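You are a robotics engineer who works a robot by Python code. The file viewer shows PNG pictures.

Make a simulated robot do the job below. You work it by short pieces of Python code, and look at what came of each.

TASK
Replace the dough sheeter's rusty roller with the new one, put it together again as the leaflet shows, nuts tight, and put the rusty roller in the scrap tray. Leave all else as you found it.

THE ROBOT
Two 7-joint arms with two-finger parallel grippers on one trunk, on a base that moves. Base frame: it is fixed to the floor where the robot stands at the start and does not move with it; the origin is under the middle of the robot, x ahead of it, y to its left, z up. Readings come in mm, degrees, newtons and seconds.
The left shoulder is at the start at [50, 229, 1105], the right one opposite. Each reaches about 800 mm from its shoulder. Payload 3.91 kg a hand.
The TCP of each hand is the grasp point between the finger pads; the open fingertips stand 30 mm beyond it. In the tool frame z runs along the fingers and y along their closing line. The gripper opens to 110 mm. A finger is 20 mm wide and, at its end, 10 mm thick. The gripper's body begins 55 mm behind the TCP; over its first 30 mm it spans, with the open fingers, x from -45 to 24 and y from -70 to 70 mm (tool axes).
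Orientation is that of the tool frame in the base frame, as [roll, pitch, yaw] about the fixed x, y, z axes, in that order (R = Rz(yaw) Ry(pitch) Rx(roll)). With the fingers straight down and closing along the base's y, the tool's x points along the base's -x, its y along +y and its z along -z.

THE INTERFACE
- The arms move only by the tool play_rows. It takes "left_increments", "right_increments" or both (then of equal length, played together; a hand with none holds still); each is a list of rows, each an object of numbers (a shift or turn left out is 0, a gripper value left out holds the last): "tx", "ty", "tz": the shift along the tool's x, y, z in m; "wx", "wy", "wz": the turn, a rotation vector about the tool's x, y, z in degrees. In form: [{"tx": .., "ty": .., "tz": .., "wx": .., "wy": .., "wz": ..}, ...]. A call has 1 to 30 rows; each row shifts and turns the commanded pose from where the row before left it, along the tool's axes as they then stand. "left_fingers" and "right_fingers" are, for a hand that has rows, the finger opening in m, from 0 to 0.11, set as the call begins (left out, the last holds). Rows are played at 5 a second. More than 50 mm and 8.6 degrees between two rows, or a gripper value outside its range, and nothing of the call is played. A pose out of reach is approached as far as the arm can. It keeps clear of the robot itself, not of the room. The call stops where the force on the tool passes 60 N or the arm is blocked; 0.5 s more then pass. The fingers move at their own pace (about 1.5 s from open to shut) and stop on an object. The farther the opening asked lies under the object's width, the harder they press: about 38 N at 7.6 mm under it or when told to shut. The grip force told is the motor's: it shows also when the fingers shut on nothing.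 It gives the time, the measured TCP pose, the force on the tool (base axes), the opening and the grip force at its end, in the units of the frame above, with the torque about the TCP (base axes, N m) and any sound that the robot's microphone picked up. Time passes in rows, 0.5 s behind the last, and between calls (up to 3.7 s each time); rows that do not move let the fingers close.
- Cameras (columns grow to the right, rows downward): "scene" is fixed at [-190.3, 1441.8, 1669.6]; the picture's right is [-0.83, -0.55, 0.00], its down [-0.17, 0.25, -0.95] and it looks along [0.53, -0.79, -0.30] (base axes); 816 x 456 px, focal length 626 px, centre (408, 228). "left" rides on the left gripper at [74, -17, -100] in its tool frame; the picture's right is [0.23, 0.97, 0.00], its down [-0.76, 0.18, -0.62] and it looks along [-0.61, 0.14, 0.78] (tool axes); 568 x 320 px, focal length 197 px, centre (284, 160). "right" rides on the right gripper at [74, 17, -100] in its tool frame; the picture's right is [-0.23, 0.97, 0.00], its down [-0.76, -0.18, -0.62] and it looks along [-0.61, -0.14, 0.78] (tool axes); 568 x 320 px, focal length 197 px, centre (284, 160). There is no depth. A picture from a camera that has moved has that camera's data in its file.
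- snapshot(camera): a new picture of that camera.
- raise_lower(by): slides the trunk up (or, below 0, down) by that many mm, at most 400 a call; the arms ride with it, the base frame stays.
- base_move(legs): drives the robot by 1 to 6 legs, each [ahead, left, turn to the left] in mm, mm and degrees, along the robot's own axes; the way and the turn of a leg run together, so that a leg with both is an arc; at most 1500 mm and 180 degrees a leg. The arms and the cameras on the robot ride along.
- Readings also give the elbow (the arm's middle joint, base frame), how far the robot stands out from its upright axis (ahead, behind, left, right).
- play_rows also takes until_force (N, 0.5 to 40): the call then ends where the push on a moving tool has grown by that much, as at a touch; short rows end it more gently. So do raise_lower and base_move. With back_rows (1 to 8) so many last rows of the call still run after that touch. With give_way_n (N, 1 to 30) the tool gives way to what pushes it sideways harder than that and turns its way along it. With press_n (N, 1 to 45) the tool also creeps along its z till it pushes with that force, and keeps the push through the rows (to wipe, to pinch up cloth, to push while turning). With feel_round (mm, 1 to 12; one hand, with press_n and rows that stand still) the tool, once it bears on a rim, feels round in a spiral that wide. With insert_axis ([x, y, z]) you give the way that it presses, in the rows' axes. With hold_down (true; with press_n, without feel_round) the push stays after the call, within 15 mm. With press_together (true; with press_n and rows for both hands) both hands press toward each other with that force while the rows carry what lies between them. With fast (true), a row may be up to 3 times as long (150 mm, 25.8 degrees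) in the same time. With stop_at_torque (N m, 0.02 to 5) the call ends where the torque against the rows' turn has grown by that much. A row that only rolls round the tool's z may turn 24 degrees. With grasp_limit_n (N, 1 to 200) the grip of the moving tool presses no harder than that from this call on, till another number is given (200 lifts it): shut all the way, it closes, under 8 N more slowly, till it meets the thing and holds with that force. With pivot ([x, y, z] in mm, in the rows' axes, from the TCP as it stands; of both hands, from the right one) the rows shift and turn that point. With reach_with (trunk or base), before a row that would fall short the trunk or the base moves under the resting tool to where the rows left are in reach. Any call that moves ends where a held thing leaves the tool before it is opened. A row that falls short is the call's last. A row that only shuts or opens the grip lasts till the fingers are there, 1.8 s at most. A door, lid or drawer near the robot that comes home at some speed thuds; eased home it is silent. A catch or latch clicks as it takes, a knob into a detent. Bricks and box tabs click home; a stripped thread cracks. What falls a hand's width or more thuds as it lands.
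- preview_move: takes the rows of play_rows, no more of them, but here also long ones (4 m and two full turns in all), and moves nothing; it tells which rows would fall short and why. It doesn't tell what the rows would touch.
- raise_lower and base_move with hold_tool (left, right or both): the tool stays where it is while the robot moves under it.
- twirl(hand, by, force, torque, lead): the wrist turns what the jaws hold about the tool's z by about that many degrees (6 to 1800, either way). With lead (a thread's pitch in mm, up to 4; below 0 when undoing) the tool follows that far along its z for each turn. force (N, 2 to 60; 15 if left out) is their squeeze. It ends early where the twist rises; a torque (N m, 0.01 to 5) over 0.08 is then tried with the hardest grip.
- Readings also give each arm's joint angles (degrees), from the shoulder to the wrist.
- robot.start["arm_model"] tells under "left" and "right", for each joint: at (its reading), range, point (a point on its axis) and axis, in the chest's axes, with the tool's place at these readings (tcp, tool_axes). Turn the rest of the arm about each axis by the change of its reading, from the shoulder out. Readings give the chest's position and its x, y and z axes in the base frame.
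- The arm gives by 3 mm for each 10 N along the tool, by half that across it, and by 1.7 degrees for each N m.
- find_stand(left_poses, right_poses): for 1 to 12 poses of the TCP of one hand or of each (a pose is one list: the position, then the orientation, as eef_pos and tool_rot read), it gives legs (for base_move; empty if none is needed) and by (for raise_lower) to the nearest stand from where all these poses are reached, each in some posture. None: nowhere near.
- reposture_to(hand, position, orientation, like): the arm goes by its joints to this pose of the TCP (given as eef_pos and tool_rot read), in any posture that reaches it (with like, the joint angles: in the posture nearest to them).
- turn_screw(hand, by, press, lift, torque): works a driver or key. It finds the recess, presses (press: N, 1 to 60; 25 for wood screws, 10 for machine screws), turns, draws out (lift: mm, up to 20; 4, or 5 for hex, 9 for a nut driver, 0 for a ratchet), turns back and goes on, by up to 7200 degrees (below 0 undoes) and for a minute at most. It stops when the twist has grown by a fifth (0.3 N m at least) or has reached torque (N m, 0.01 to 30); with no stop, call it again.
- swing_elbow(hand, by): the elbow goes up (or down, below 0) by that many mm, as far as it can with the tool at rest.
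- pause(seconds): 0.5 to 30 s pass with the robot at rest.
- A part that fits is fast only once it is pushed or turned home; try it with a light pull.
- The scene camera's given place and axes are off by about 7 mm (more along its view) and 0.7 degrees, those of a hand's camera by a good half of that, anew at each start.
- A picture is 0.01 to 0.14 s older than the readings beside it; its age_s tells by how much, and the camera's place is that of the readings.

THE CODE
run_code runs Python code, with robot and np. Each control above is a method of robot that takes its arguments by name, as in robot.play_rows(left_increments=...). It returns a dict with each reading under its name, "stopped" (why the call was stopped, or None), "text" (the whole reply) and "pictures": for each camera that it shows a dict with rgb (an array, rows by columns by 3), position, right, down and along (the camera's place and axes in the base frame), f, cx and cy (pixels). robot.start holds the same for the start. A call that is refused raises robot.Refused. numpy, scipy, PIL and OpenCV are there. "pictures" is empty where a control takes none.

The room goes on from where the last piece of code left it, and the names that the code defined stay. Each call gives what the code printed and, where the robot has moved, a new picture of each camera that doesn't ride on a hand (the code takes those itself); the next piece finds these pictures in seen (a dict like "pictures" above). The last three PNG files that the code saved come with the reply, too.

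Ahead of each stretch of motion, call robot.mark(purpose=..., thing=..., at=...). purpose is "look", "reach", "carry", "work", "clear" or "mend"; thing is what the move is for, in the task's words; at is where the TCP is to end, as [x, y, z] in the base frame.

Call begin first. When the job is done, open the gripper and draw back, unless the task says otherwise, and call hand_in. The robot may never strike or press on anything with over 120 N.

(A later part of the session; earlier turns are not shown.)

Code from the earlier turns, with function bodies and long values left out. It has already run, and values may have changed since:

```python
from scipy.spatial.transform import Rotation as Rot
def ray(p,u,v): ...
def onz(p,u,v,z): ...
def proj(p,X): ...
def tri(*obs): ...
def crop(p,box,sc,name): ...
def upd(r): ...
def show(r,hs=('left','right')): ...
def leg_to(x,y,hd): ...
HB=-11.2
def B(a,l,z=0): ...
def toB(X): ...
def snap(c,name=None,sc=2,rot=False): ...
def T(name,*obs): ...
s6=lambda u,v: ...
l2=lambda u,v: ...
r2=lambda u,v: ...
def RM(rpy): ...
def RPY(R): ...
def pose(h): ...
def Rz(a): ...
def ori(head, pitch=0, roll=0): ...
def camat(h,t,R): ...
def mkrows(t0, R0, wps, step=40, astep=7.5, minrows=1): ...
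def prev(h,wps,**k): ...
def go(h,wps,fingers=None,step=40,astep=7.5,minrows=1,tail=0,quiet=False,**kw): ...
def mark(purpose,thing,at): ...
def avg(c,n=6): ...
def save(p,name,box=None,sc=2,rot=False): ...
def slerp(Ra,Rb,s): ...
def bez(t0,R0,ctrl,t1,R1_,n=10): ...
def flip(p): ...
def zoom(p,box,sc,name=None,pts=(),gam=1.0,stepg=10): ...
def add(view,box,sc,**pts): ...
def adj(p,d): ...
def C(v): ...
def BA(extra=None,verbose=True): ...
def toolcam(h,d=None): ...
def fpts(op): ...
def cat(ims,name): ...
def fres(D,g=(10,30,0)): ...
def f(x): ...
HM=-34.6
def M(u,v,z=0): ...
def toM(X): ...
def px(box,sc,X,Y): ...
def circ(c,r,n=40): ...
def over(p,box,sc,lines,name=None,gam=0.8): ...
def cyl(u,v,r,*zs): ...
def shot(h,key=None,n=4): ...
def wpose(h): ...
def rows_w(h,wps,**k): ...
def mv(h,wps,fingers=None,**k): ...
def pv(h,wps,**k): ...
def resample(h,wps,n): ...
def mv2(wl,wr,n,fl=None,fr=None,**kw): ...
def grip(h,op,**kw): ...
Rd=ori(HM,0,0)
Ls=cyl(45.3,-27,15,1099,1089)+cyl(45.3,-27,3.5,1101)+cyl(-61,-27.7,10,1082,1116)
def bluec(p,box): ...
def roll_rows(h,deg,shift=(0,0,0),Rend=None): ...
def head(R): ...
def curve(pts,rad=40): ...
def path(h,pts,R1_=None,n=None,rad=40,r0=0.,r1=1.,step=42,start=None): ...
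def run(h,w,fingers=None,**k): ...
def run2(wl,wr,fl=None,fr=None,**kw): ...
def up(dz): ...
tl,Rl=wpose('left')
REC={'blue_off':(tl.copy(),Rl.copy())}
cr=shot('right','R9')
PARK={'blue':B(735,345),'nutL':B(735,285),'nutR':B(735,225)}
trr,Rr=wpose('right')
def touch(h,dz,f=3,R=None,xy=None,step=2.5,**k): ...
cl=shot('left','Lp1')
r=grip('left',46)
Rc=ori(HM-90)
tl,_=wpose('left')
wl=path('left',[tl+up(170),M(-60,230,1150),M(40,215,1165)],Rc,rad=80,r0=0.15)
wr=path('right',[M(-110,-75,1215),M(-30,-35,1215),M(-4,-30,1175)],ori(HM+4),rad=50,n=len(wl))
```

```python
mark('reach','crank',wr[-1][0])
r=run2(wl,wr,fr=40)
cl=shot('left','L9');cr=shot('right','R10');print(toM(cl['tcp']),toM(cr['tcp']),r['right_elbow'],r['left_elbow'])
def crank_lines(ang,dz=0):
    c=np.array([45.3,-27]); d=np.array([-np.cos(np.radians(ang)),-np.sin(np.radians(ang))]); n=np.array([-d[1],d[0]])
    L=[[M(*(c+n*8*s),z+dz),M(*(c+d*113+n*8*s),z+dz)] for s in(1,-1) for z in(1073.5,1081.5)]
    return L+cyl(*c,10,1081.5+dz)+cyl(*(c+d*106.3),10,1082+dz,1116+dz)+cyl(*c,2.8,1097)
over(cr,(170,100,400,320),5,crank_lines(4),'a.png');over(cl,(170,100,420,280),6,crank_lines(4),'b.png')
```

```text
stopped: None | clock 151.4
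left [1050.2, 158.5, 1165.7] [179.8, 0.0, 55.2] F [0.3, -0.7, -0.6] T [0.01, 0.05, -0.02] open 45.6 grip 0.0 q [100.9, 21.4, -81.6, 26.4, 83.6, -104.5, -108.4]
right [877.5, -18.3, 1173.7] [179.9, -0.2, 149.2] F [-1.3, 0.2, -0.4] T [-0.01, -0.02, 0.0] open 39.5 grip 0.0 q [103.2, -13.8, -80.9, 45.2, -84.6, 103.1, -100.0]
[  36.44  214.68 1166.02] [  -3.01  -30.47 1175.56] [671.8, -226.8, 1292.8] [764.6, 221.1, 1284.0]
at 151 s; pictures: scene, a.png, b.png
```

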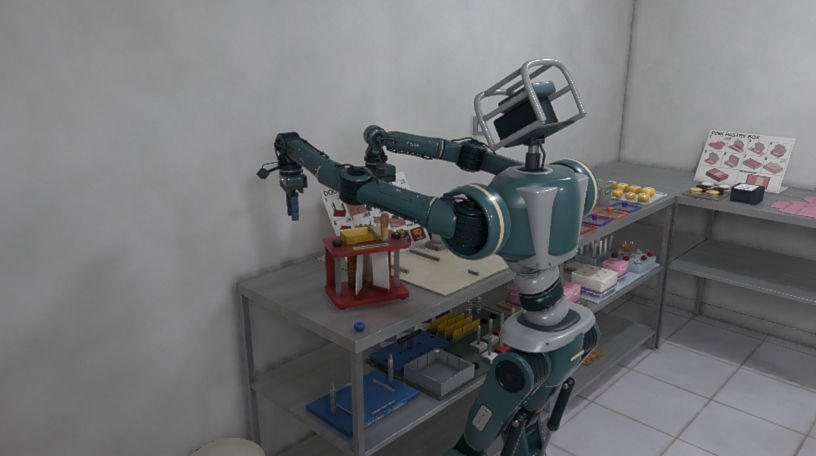

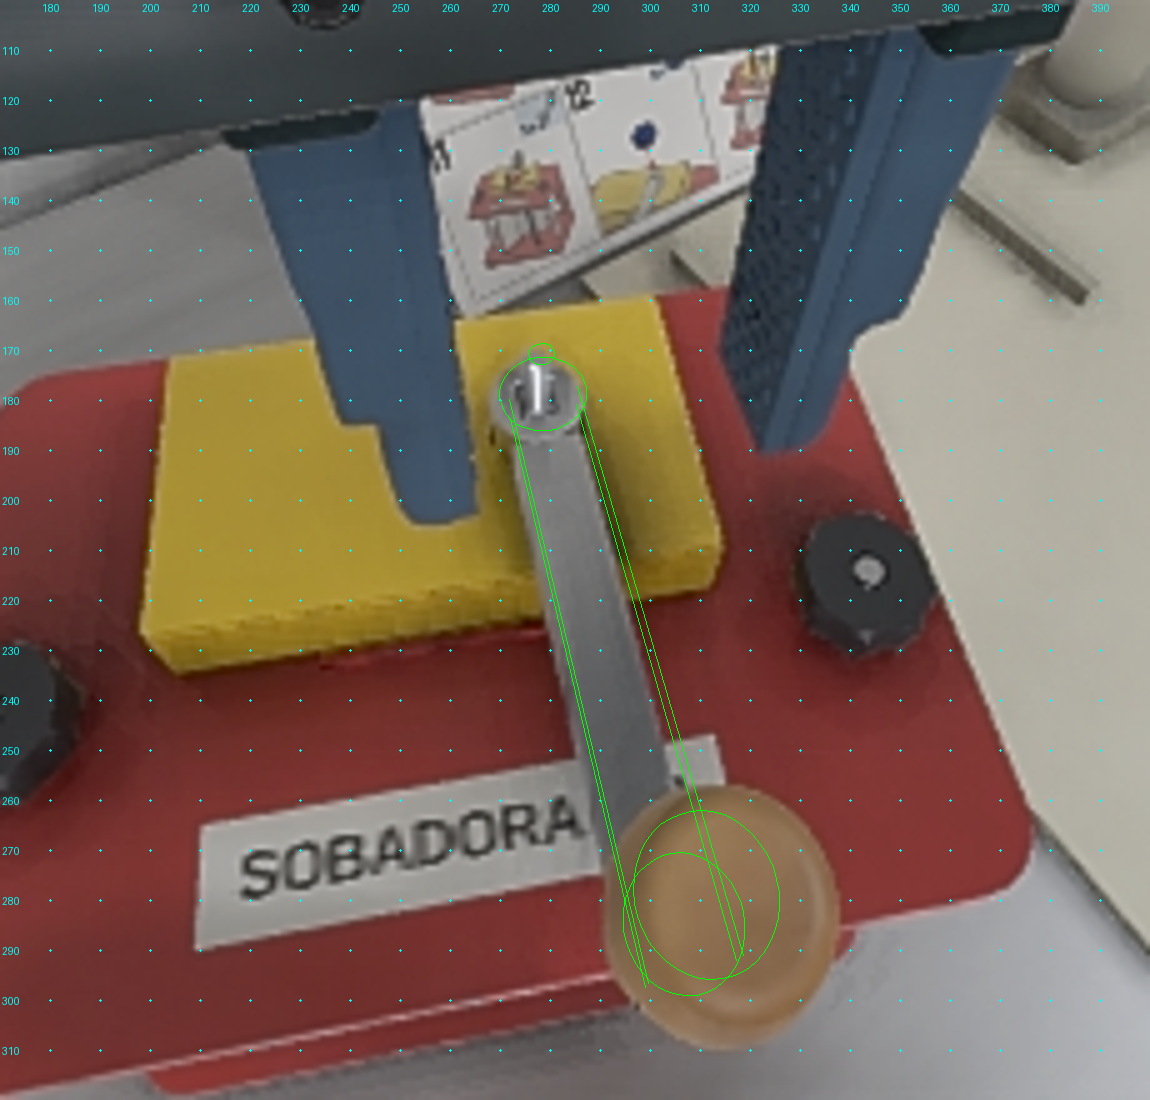

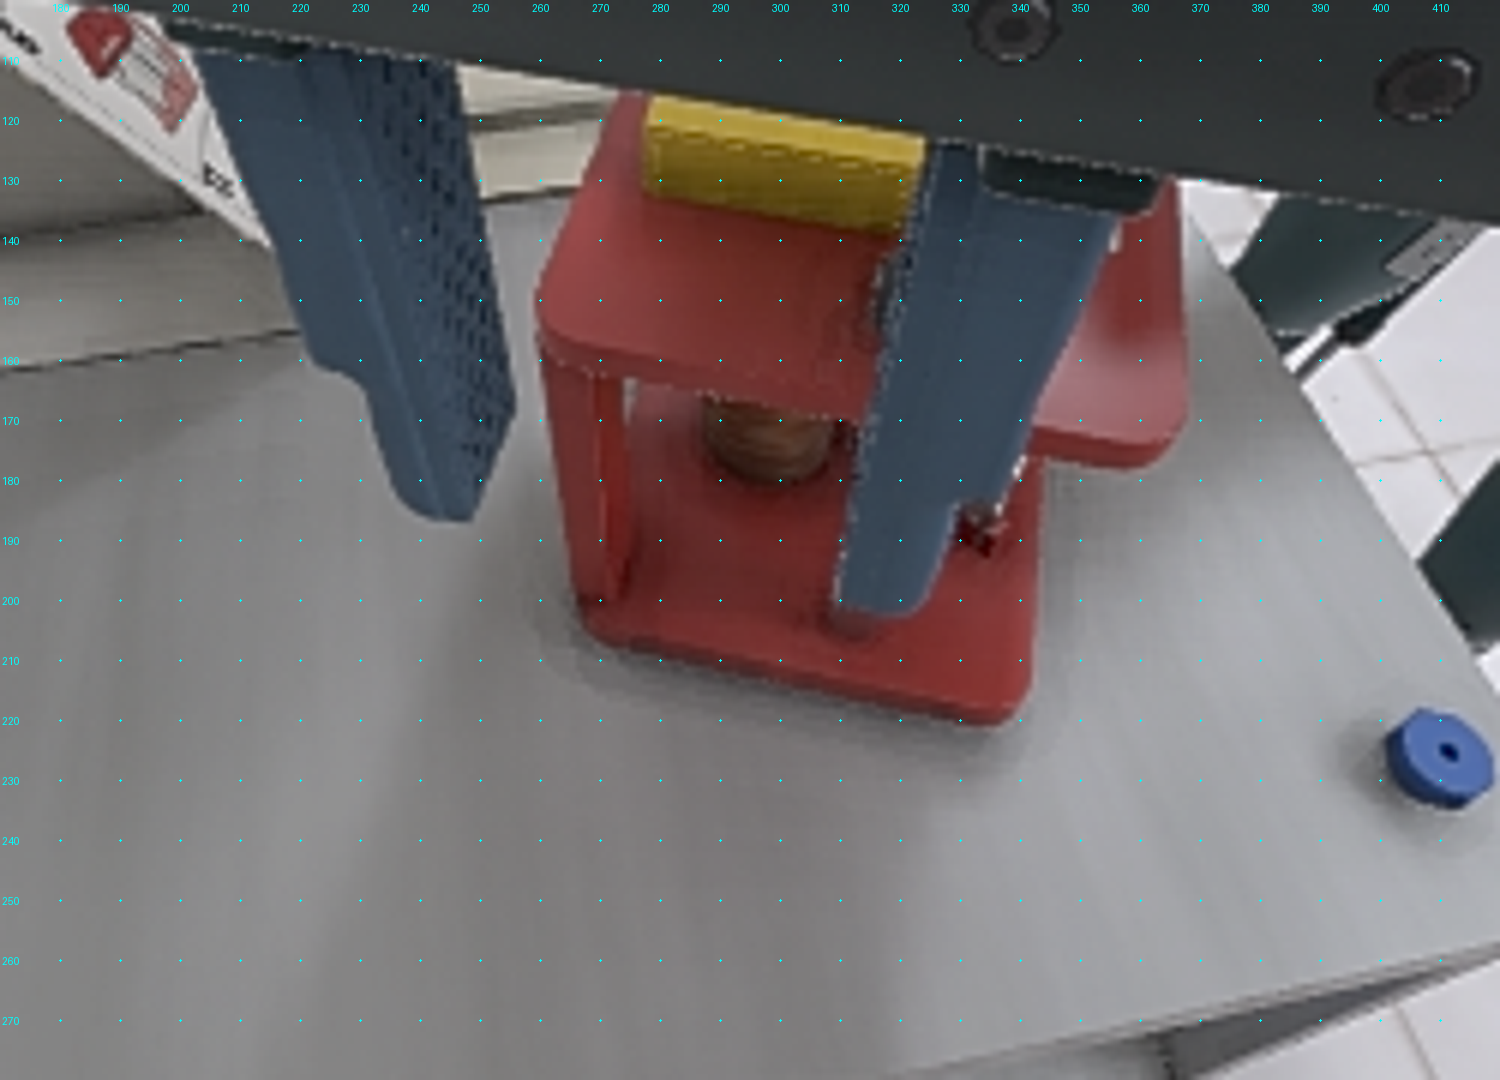

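```python
cr=shot('right','R10',n=10)
zoom(cr,(262,162,298,198),28,'a.png')
over(cr,(255,160,345,315),7,crank_lines(2),'b.png')
over(C('R9'),(270,130,380,240),10,crank_lines(2),'c.png')
print('handle top',toM(onz(cr,*px((170,100),5,733,918),1152)))
```

```text
handle top [ -67.35  -31.57 1152.  ]
at 151 s; pictures: a.png, b.png, c.png
```

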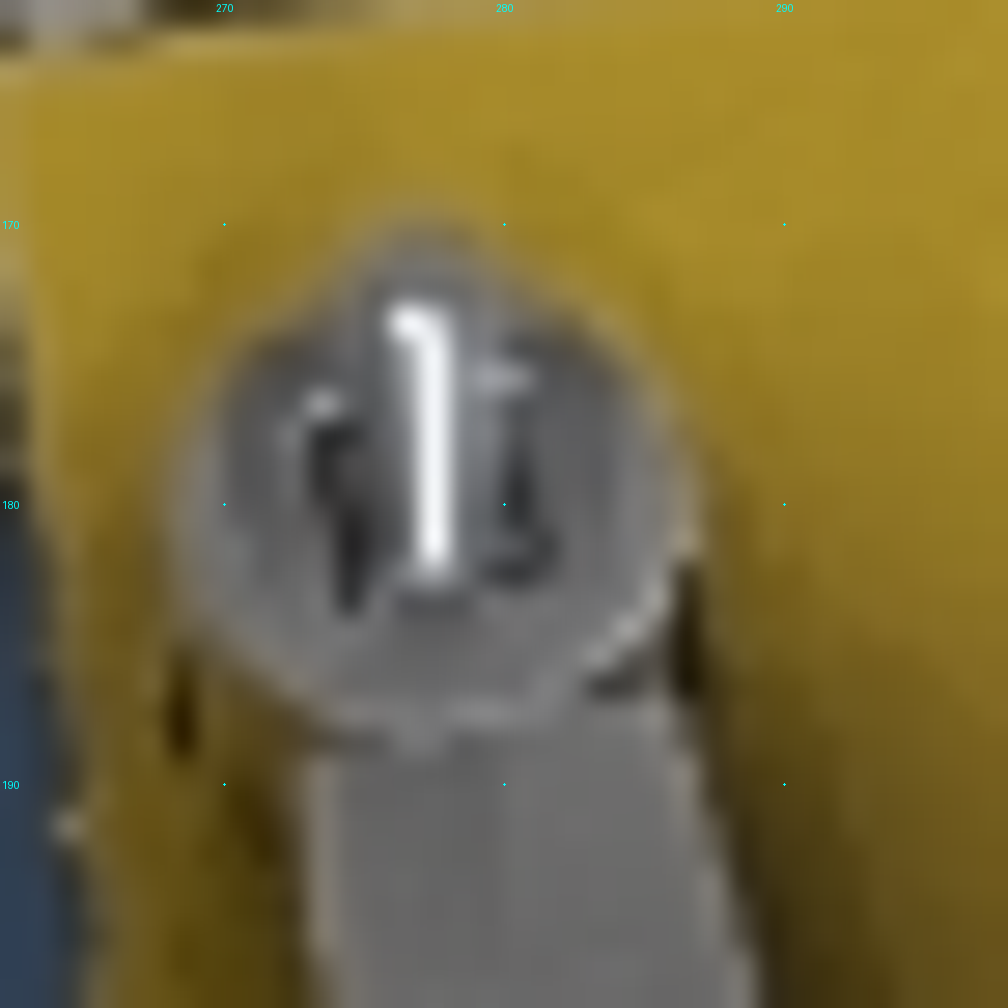

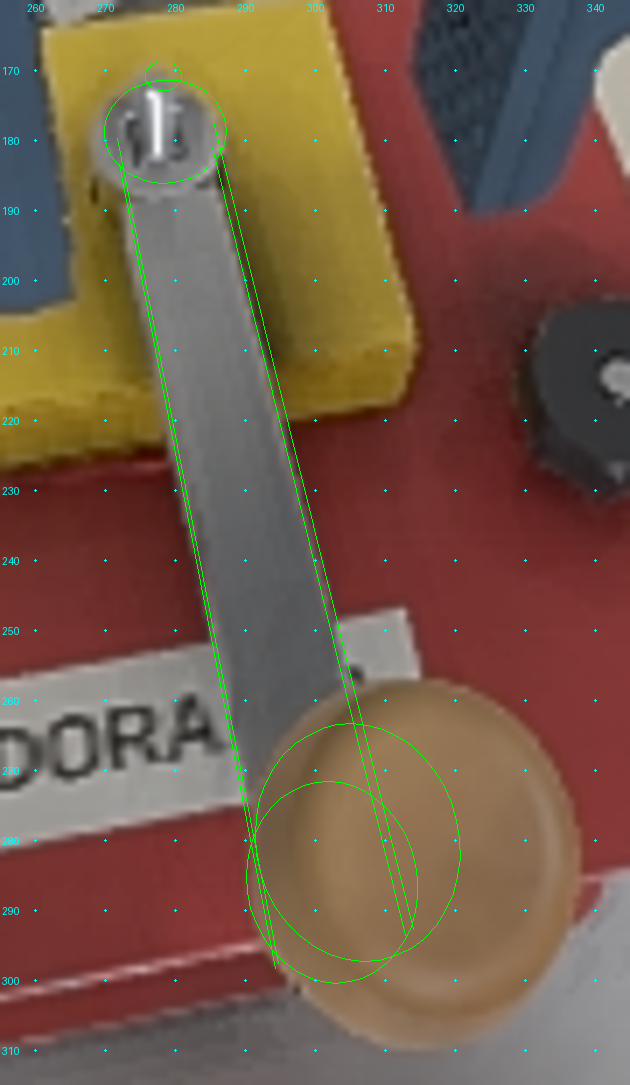

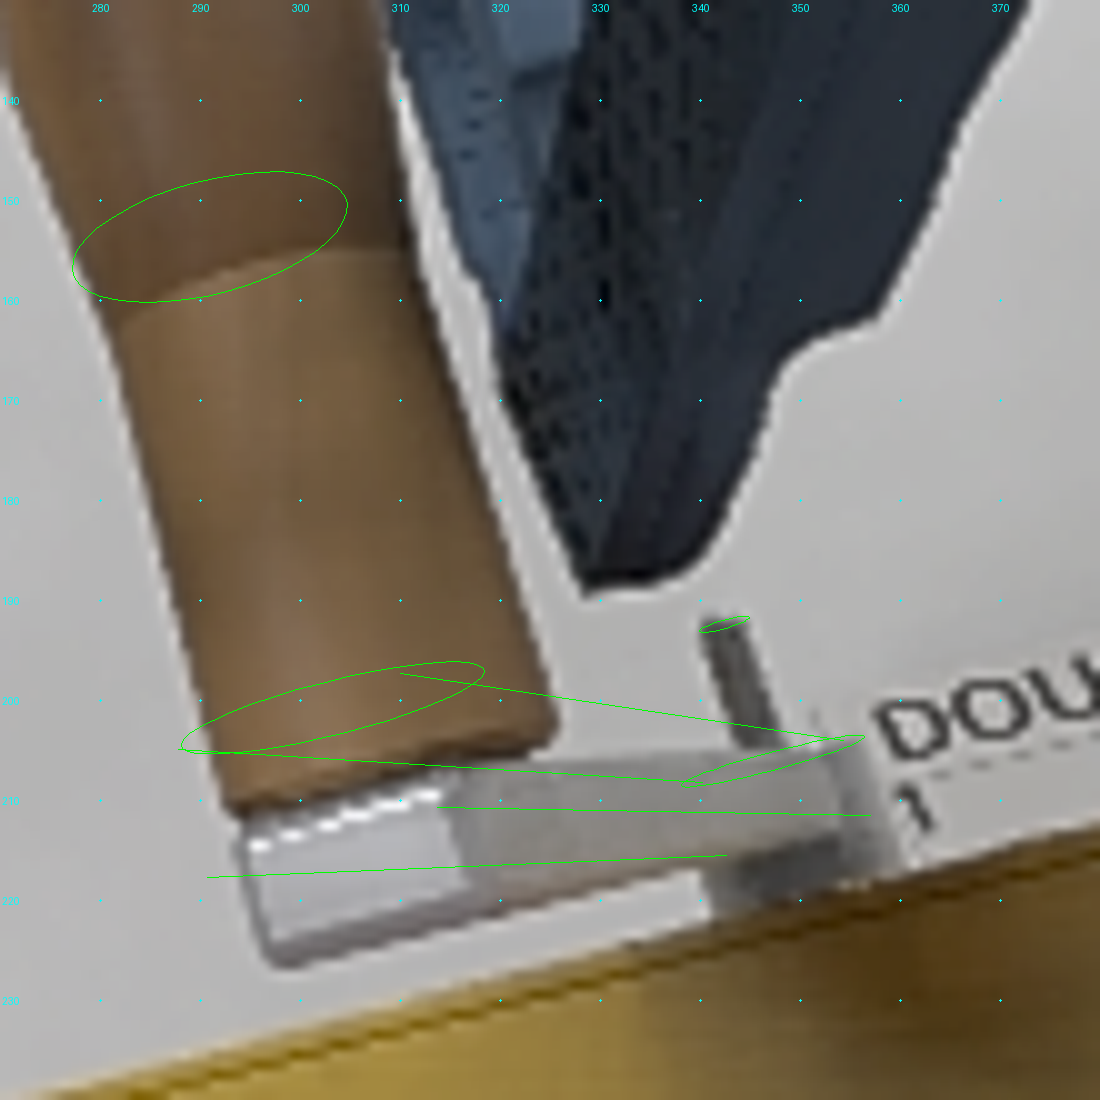

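```python
Rg=ori(HM+1.7,3.0); hub=M(45.0,-26.5,1072)
def crank_tcp(R,hub,dz=27.5,L=50): return hub+R[:,0]*L-R[:,2]*dz
tg=crank_tcp(Rg,hub); print(toM(tg))
mark('reach','crank',tg)
r=run('right',path('right',[tg],Rg,n=4),fingers=32)
cr=shot('right','R11'); print(toM(cr['tcp']))
over(cr,(200,100,380,320),5,crank_lines(1.7),'a.png')
```

```text
[  -6.35  -28.02 1096.85]
stopped: None | clock 152.5
right [876.1, -16.1, 1096.7] [-179.8, 3.3, 147.3] F [0.4, 0.1, 0.3] T [-0.01, 0.05, 0.0] open 32.2 grip 0.1 q [96.0, -11.0, -86.5, 55.3, -89.8, 95.2, -92.3]
  err [-0.04 -1.71  1.71] [-0.33 -0.14  0.19]
[  -5.51  -28.02 1095.86]
at 153 s; pictures: scene, a.png
```

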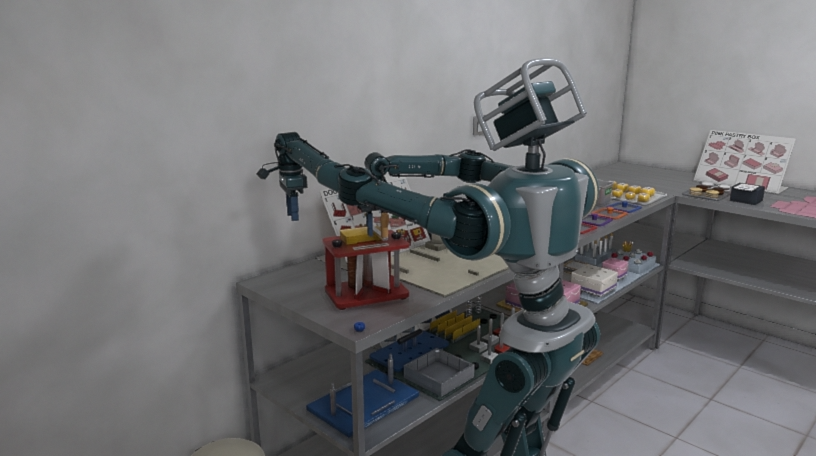

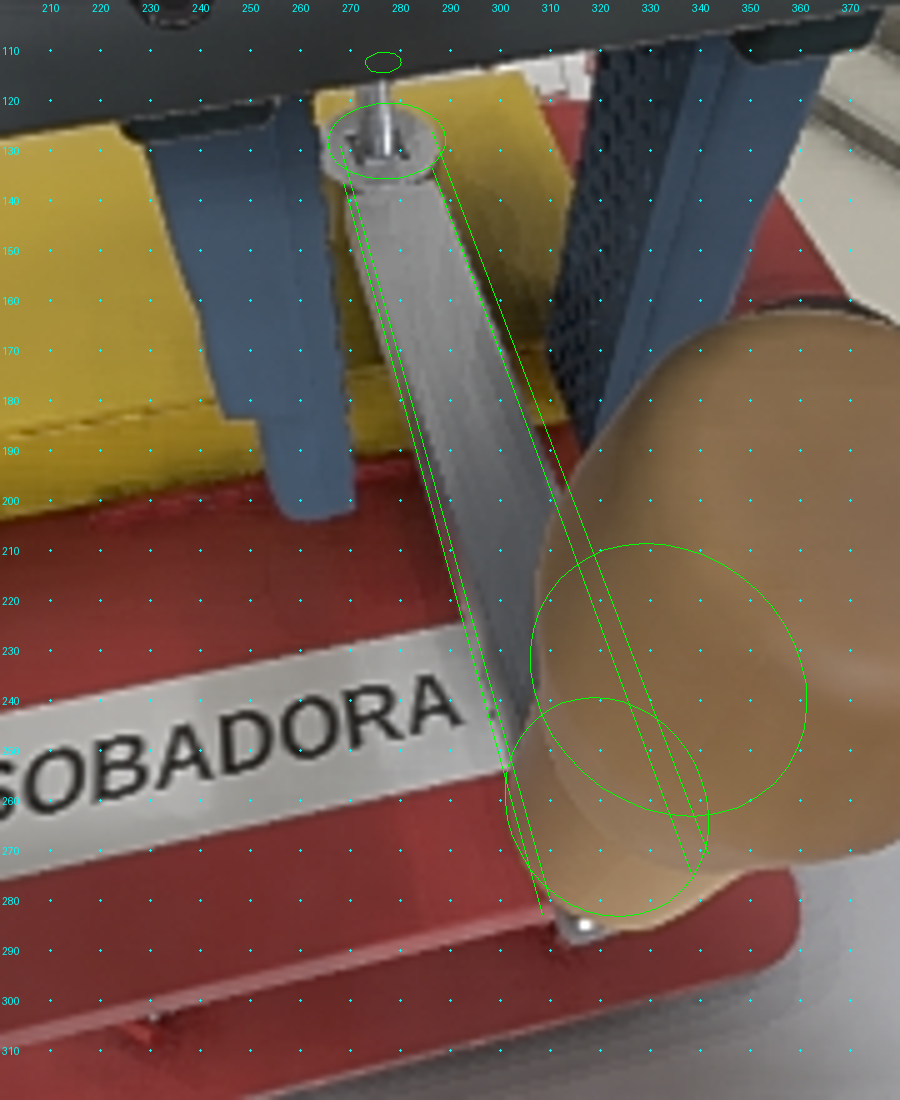

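```python
r=grip('right',0,grasp_limit_n=200)
cr=shot('right','R12'); t,R=wpose('right'); print(toM(t))
hub_t=R.T@(hub-t); print('hub in tool',hub_t)
R1_=ori(HM+1.7,0.0); t1=hub+up(0.5)-R1_@hub_t
mark('carry','crank',t1+up(55))
r=mv('right',[(t1,R1_)],minrows=2)
cr=shot('right','R13'); REC['crank_on']=wpose('right'); print(toM(cr['tcp']))
t,R=wpose('right')
r=mv('right',[(t+up(55),R)],step=5,until_force=10)
cr=shot('right','R14'); print(toM(cr['tcp']))
cat([zoom(C(k),(245,105,325,185),9) for k in('R13','R14')],'a.png')
```

```text
stopped: None | clock 153.3
right [876.3, -16.0, 1096.5] [179.9, 3.4, 147.5] F [0.6, 0.7, 0.1] T [0.02, -0.05, 0.06] open 15.3 grip 37.8 q [96.0, -11.0, -86.6, 55.4, -89.8, 95.1, -92.3]
[  -6.62  -28.42 1095.99]
hub in tool [-50.14  -0.02  27.01]
stopped: None | clock 154.2
right [877.6, -16.6, 1098.9] [-179.9, -0.2, 146.9] F [0.8, -0.2, -0.7] T [-0.02, -0.04, 0.02] open 15.3 grip 37.9 q [95.6, -11.6, -85.2, 51.8, -87.7, 96.3, -94.5]
  err [-0.19 -0.12 -1.12] [ 0.03  0.22 -0.2 ]
[  -3.55  -28.04 1099.63]
stopped: None | clock 156.7
right [878.2, -16.1, 1154.6] [-179.9, -0.2, 146.9] F [-0.3, 0.3, -1.4] T [-0.04, -0.03, 0.04] open 15.3 grip 38.1 q [101.3, -13.7, -82.3, 46.5, -85.2, 101.2, -96.8]
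  err [0.6 0.5 0.7] [0. 0. 0.]
[  -5.17  -27.33 1153.55]
at 157 s; pictures: scene, a.png
```

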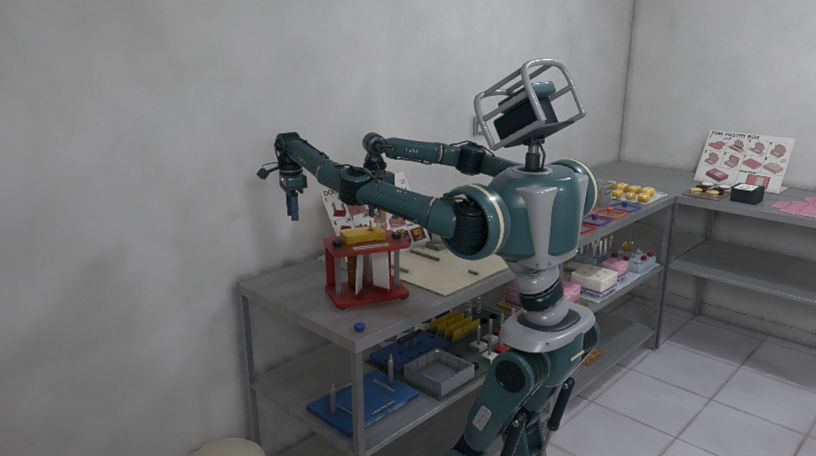

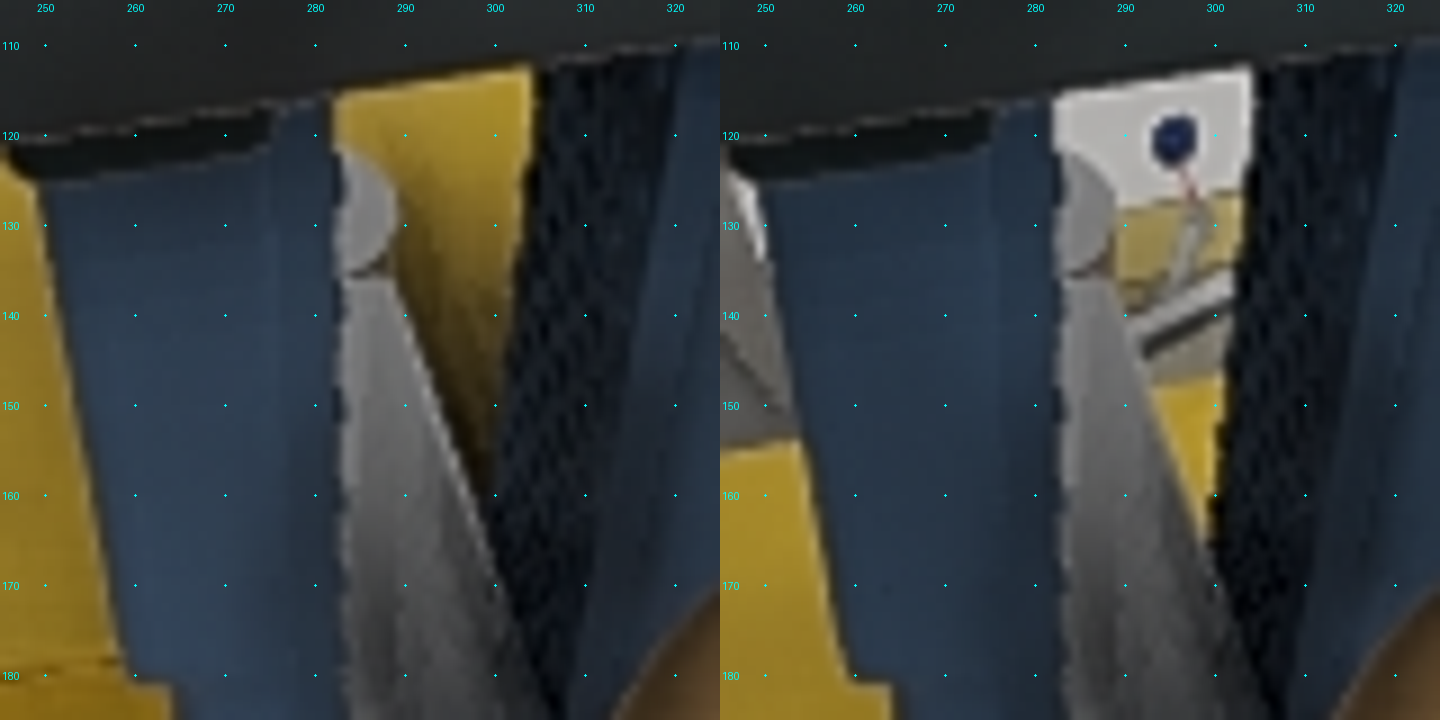

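```python
hb=HB-80; Rk=ori(hb); tk=B(758,-190,0)+Rz(hb)@np.array([42,0,0])
PARK['crank']=tk
t,R=wpose('right')
wr=path('right',[M(-30,-160,1165),tk+up(1080),tk+up(918)],Rk,rad=90)
shot('left'); tl,Rl=wpose('left')
wl=[(tl,Rl)]*4+path('left',[M(45,60,1160),M(45.3,0,1135)],Rc,n=len(wr)-4)
print(len(wr)); pv('right',wr,step=49.5,astep=8.5)
mark('carry','crank',tk+up(903))
r=run2(wl,wr,fl=92)
cr=shot('right','R15');cl=shot('left','L10'); print(toB(cr['tcp']),toM(cl['tcp']))
restl=[[B(738,-186,878),B(778,-186,878),B(778,-194,878),B(738,-194,878),B(738,-186,878)]]
over(cr,(170,100,420,320),4,restl,'a.png')
cov=[[M(9.5,62,z),M(80.5,62,z),M(80.5,-63,z),M(9.5,-63,z),M(9.5,62,z)] for z in(1067,1042.7)]+cyl(45.3,-27,2.8,1097)
over(cl,(170,100,420,320),5,cov,'b.png')
```

```text
15
15 rows: every row is in reach
stopped: None | clock 160.2
left [934.9, -21.2, 1135.7] [179.8, 0.0, 55.4] F [0.1, 0.7, -0.6] T [0.01, 0.01, -0.02] open 92.1 grip 0.0 q [95.3, 21.4, -79.3, 69.2, 90.1, -103.3, -64.9]
right [705.0, -373.0, 920.8] [180.0, 0.0, 88.9] F [-0.4, -0.3, -1.3] T [0.01, -0.02, -0.01] open 15.3 grip 37.4 q [75.6, 62.0, -94.6, 113.1, -103.1, 76.9, -47.5]
[ 765.28 -231.93  919.57] [  43.38   -0.25 1135.95]
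at 160 s; pictures: scene, a.png, b.png
```

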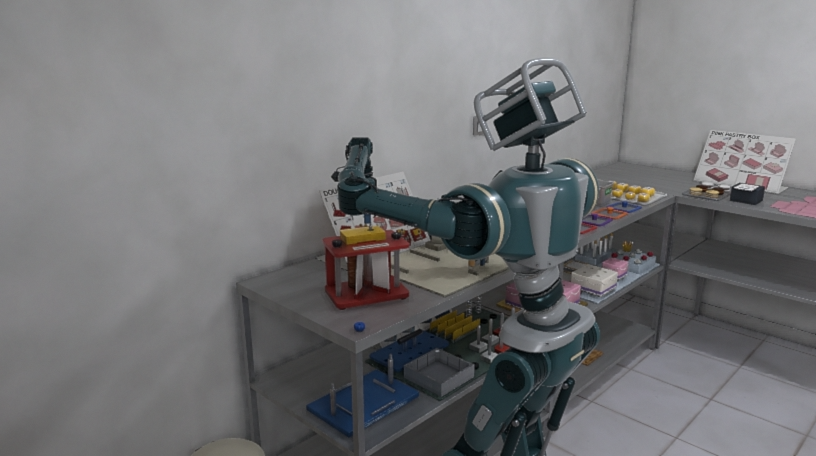

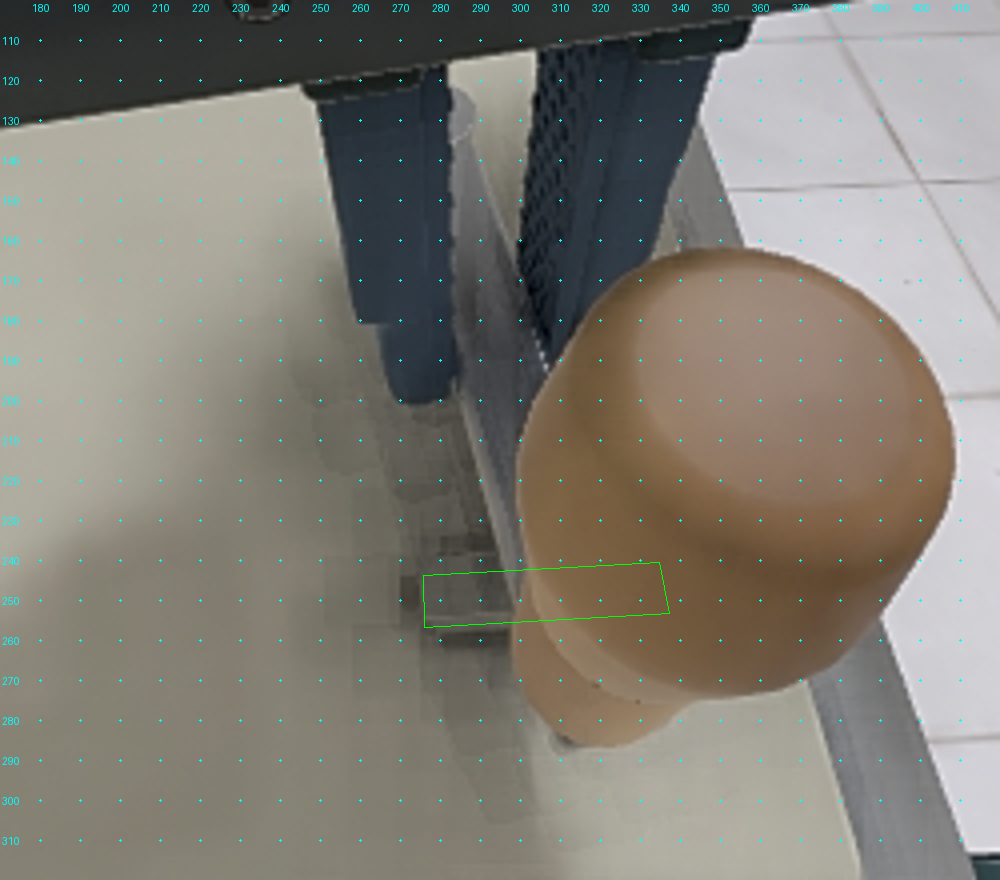

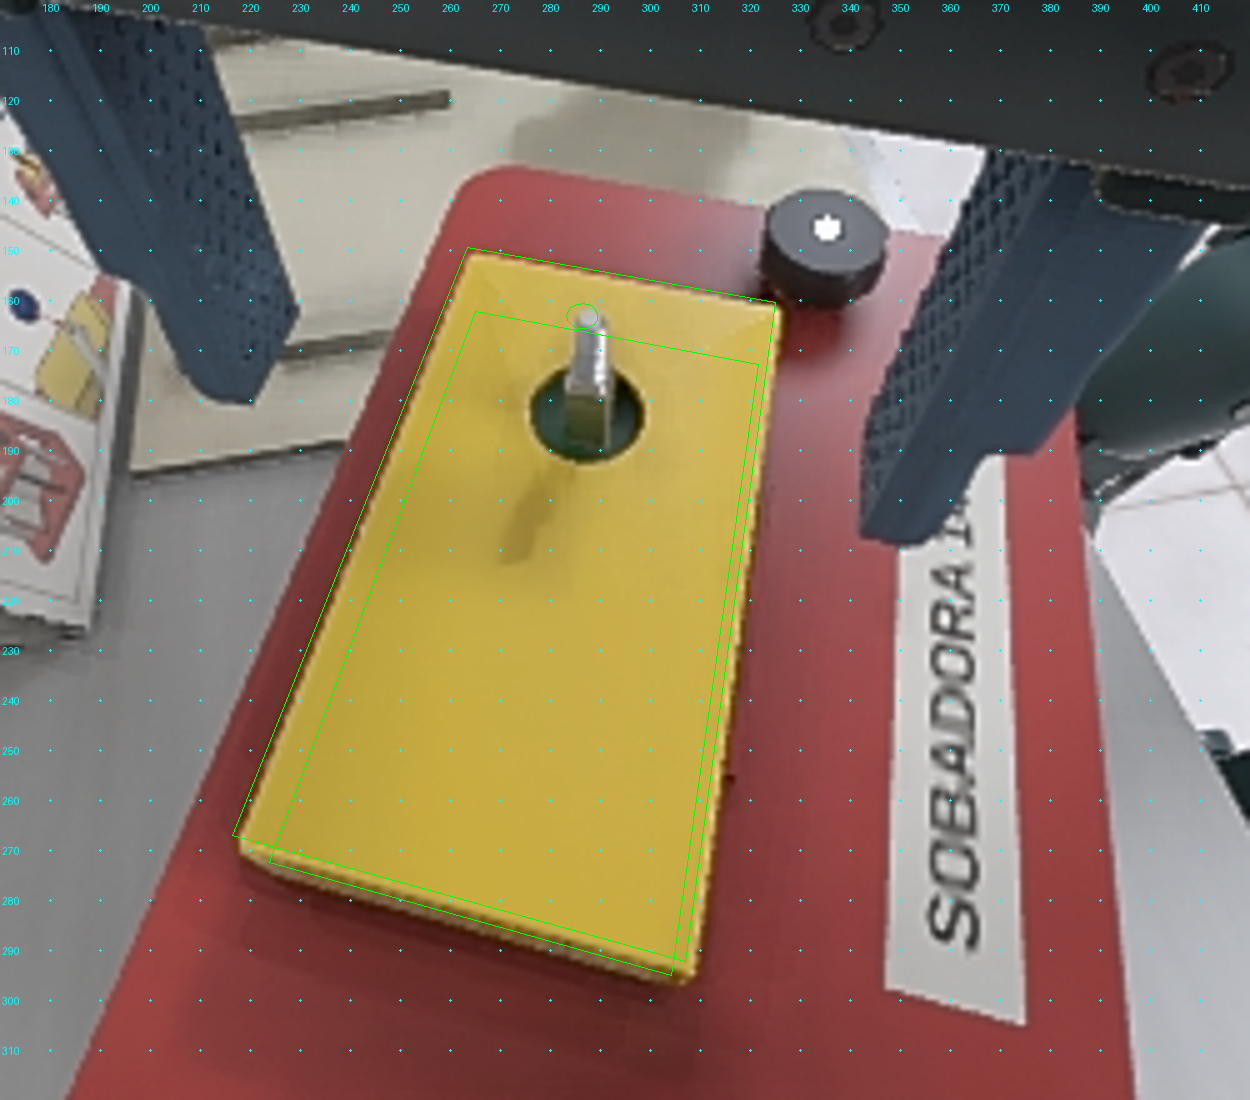

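```python
r=touch('right',24,3)
cr=shot('right','R16'); print(toB(cr['tcp'])); REC['crank_park']=wpose('right'); REC['crank_park_rd']=pose('right')
```

```text
stopped: stopped in row 8 (right hand): the force on the tool changed by as much as was asked; the commanded pose now lies on the row's line, as far along as the tool got | clock 162.3
right [704.6, -374.3, 906.3] [180.0, 0.0, 88.9] F [0.0, 0.2, -1.1] T [0.0, -0.01, 0.02] open 15.3 grip 38.2 q [73.9, 61.5, -95.1, 112.0, -104.5, 75.3, -47.6]
  err [-0.4 -1.3  9.5] [0. 0. 0.]
[ 764.49 -232.35  906.17]
at 162 s; pictures: scene
```

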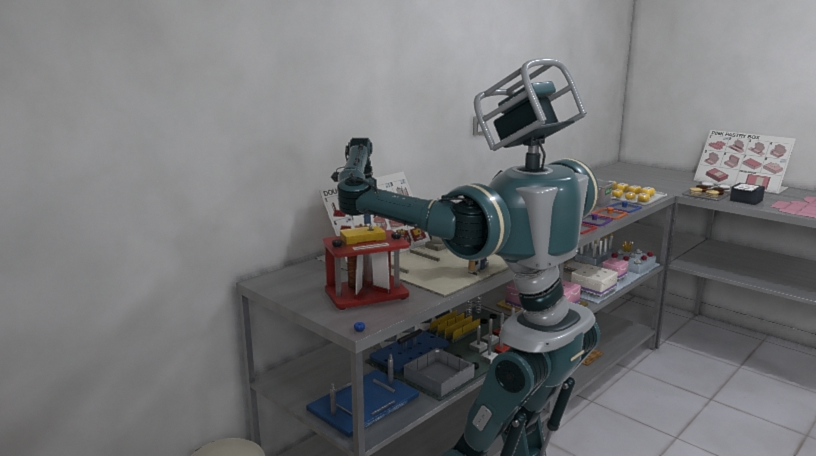

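```python
mark('clear','crank',wpose('right')[0]+up(100))
r=grip('right',34)
cr=shot('right','R17')
cat([zoom(C(k),(230,105,420,300),4) for k in('R16','R17')],'a.png')
cl=C('L10')
cs=[toM(onz(cl,*px((170,100),5,X,Y),1067)) for X,Y in[(471,252),(783,308),(694,980),(237,848)]]; print(cs,np.mean(cs,0))
```

```text
stopped: None | clock 162.9
right [704.8, -374.4, 906.3] [180.0, 0.0, 88.9] F [0.1, -0.3, 0.7] T [-0.03, -0.01, 0.0] open 34.5 grip 0.0 q [73.9, 61.5, -95.0, 111.9, -104.5, 75.3, -47.6]
[array([  79.36,  -61.75, 1067.  ]), array([   7.66,  -61.75, 1067.  ]), array([   7.91,   63.86, 1067.  ]), array([  79.04,   63.41, 1067.  ])] [  43.49    0.94 1067.  ]
at 163 s; pictures: scene, a.png
```

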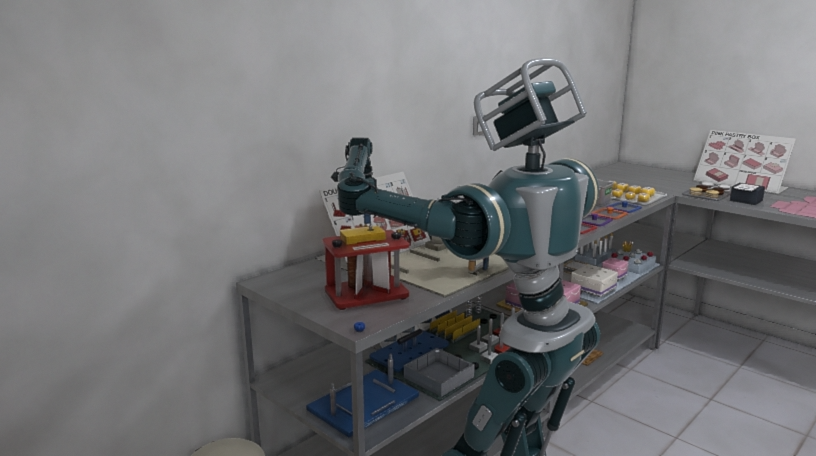

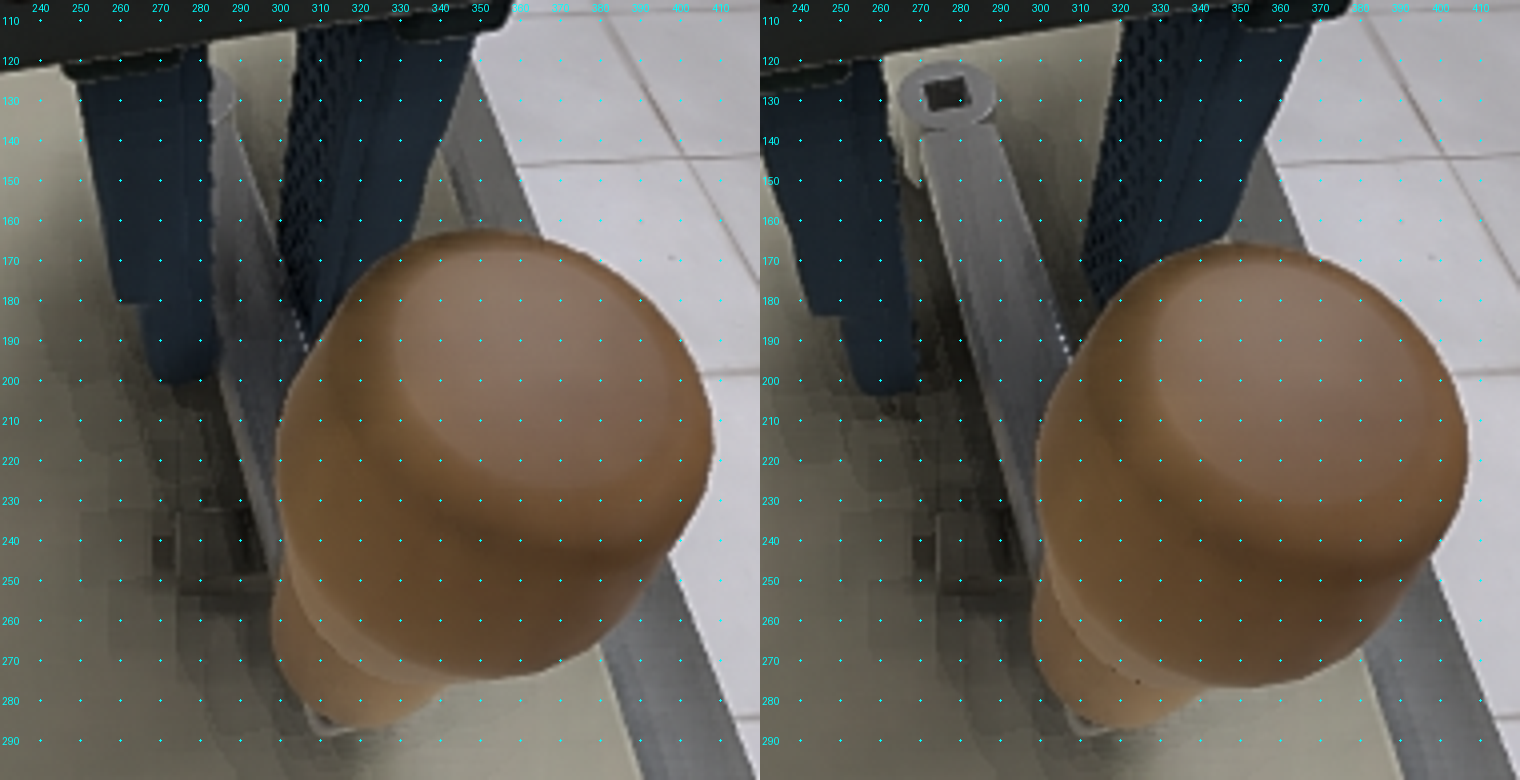

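```python
t,R=wpose('right')
Rw=ori(HB+3,22)
wr=path('right',[t+up(150),B(860,-375,1115)],Rw,rad=70,r0=0.25)
tl,Rl=wpose('left')
wl=path('left',[M(43.5,0.9,1081)],Rc,n=5)
pv('right',wr,step=49.5,astep=8.5)
mark('reach','gear cover',wl[-1][0])
r=run2(wl,wr,fr=50)
cl=shot('left','L11'); cr=shot('right','R18',n=8)
r=grip('left',0,grasp_limit_n=25)
cl=shot('left','L12'); REC['cover_on']=wpose('left');REC['cover_on_rd']=pose('left'); print(toM(cl['tcp']))
zoom(cr,(140,100,440,320),5,'a.png'); over(cl,(170,100,420,320),4,cov,'b.png')
```

```text
14 rows: every row is in reach
stopped: None | clock 166.2
left [933.6, -20.2, 1081.8] [179.8, 0.0, 55.4] F [-0.6, -0.2, 0.4] T [0.03, 0.01, 0.02] open 92.1 grip 0.0 q [89.5, 22.7, -80.7, 71.8, 86.7, -98.3, -64.4]
right [770.7, -532.9, 1114.9] [-179.7, 22.0, 171.8] F [0.4, -0.2, 0.5] T [0.02, -0.01, 0.01] open 50.2 grip 0.0 q [92.0, 75.2, -80.9, 99.7, -95.9, 80.5, -158.6]
stopped: None | clock 167.6
left [934.0, -20.3, 1081.8] [179.8, 0.0, 55.4] F [0.7, -1.3, -0.4] T [-0.08, -0.06, -0.01] open 71.4 grip 22.3 q [89.5, 22.7, -80.7, 71.8, 86.6, -98.3, -64.4]
[  45.51    0.73 1080.52]
at 168 s; pictures: scene, a.png, b.png
```

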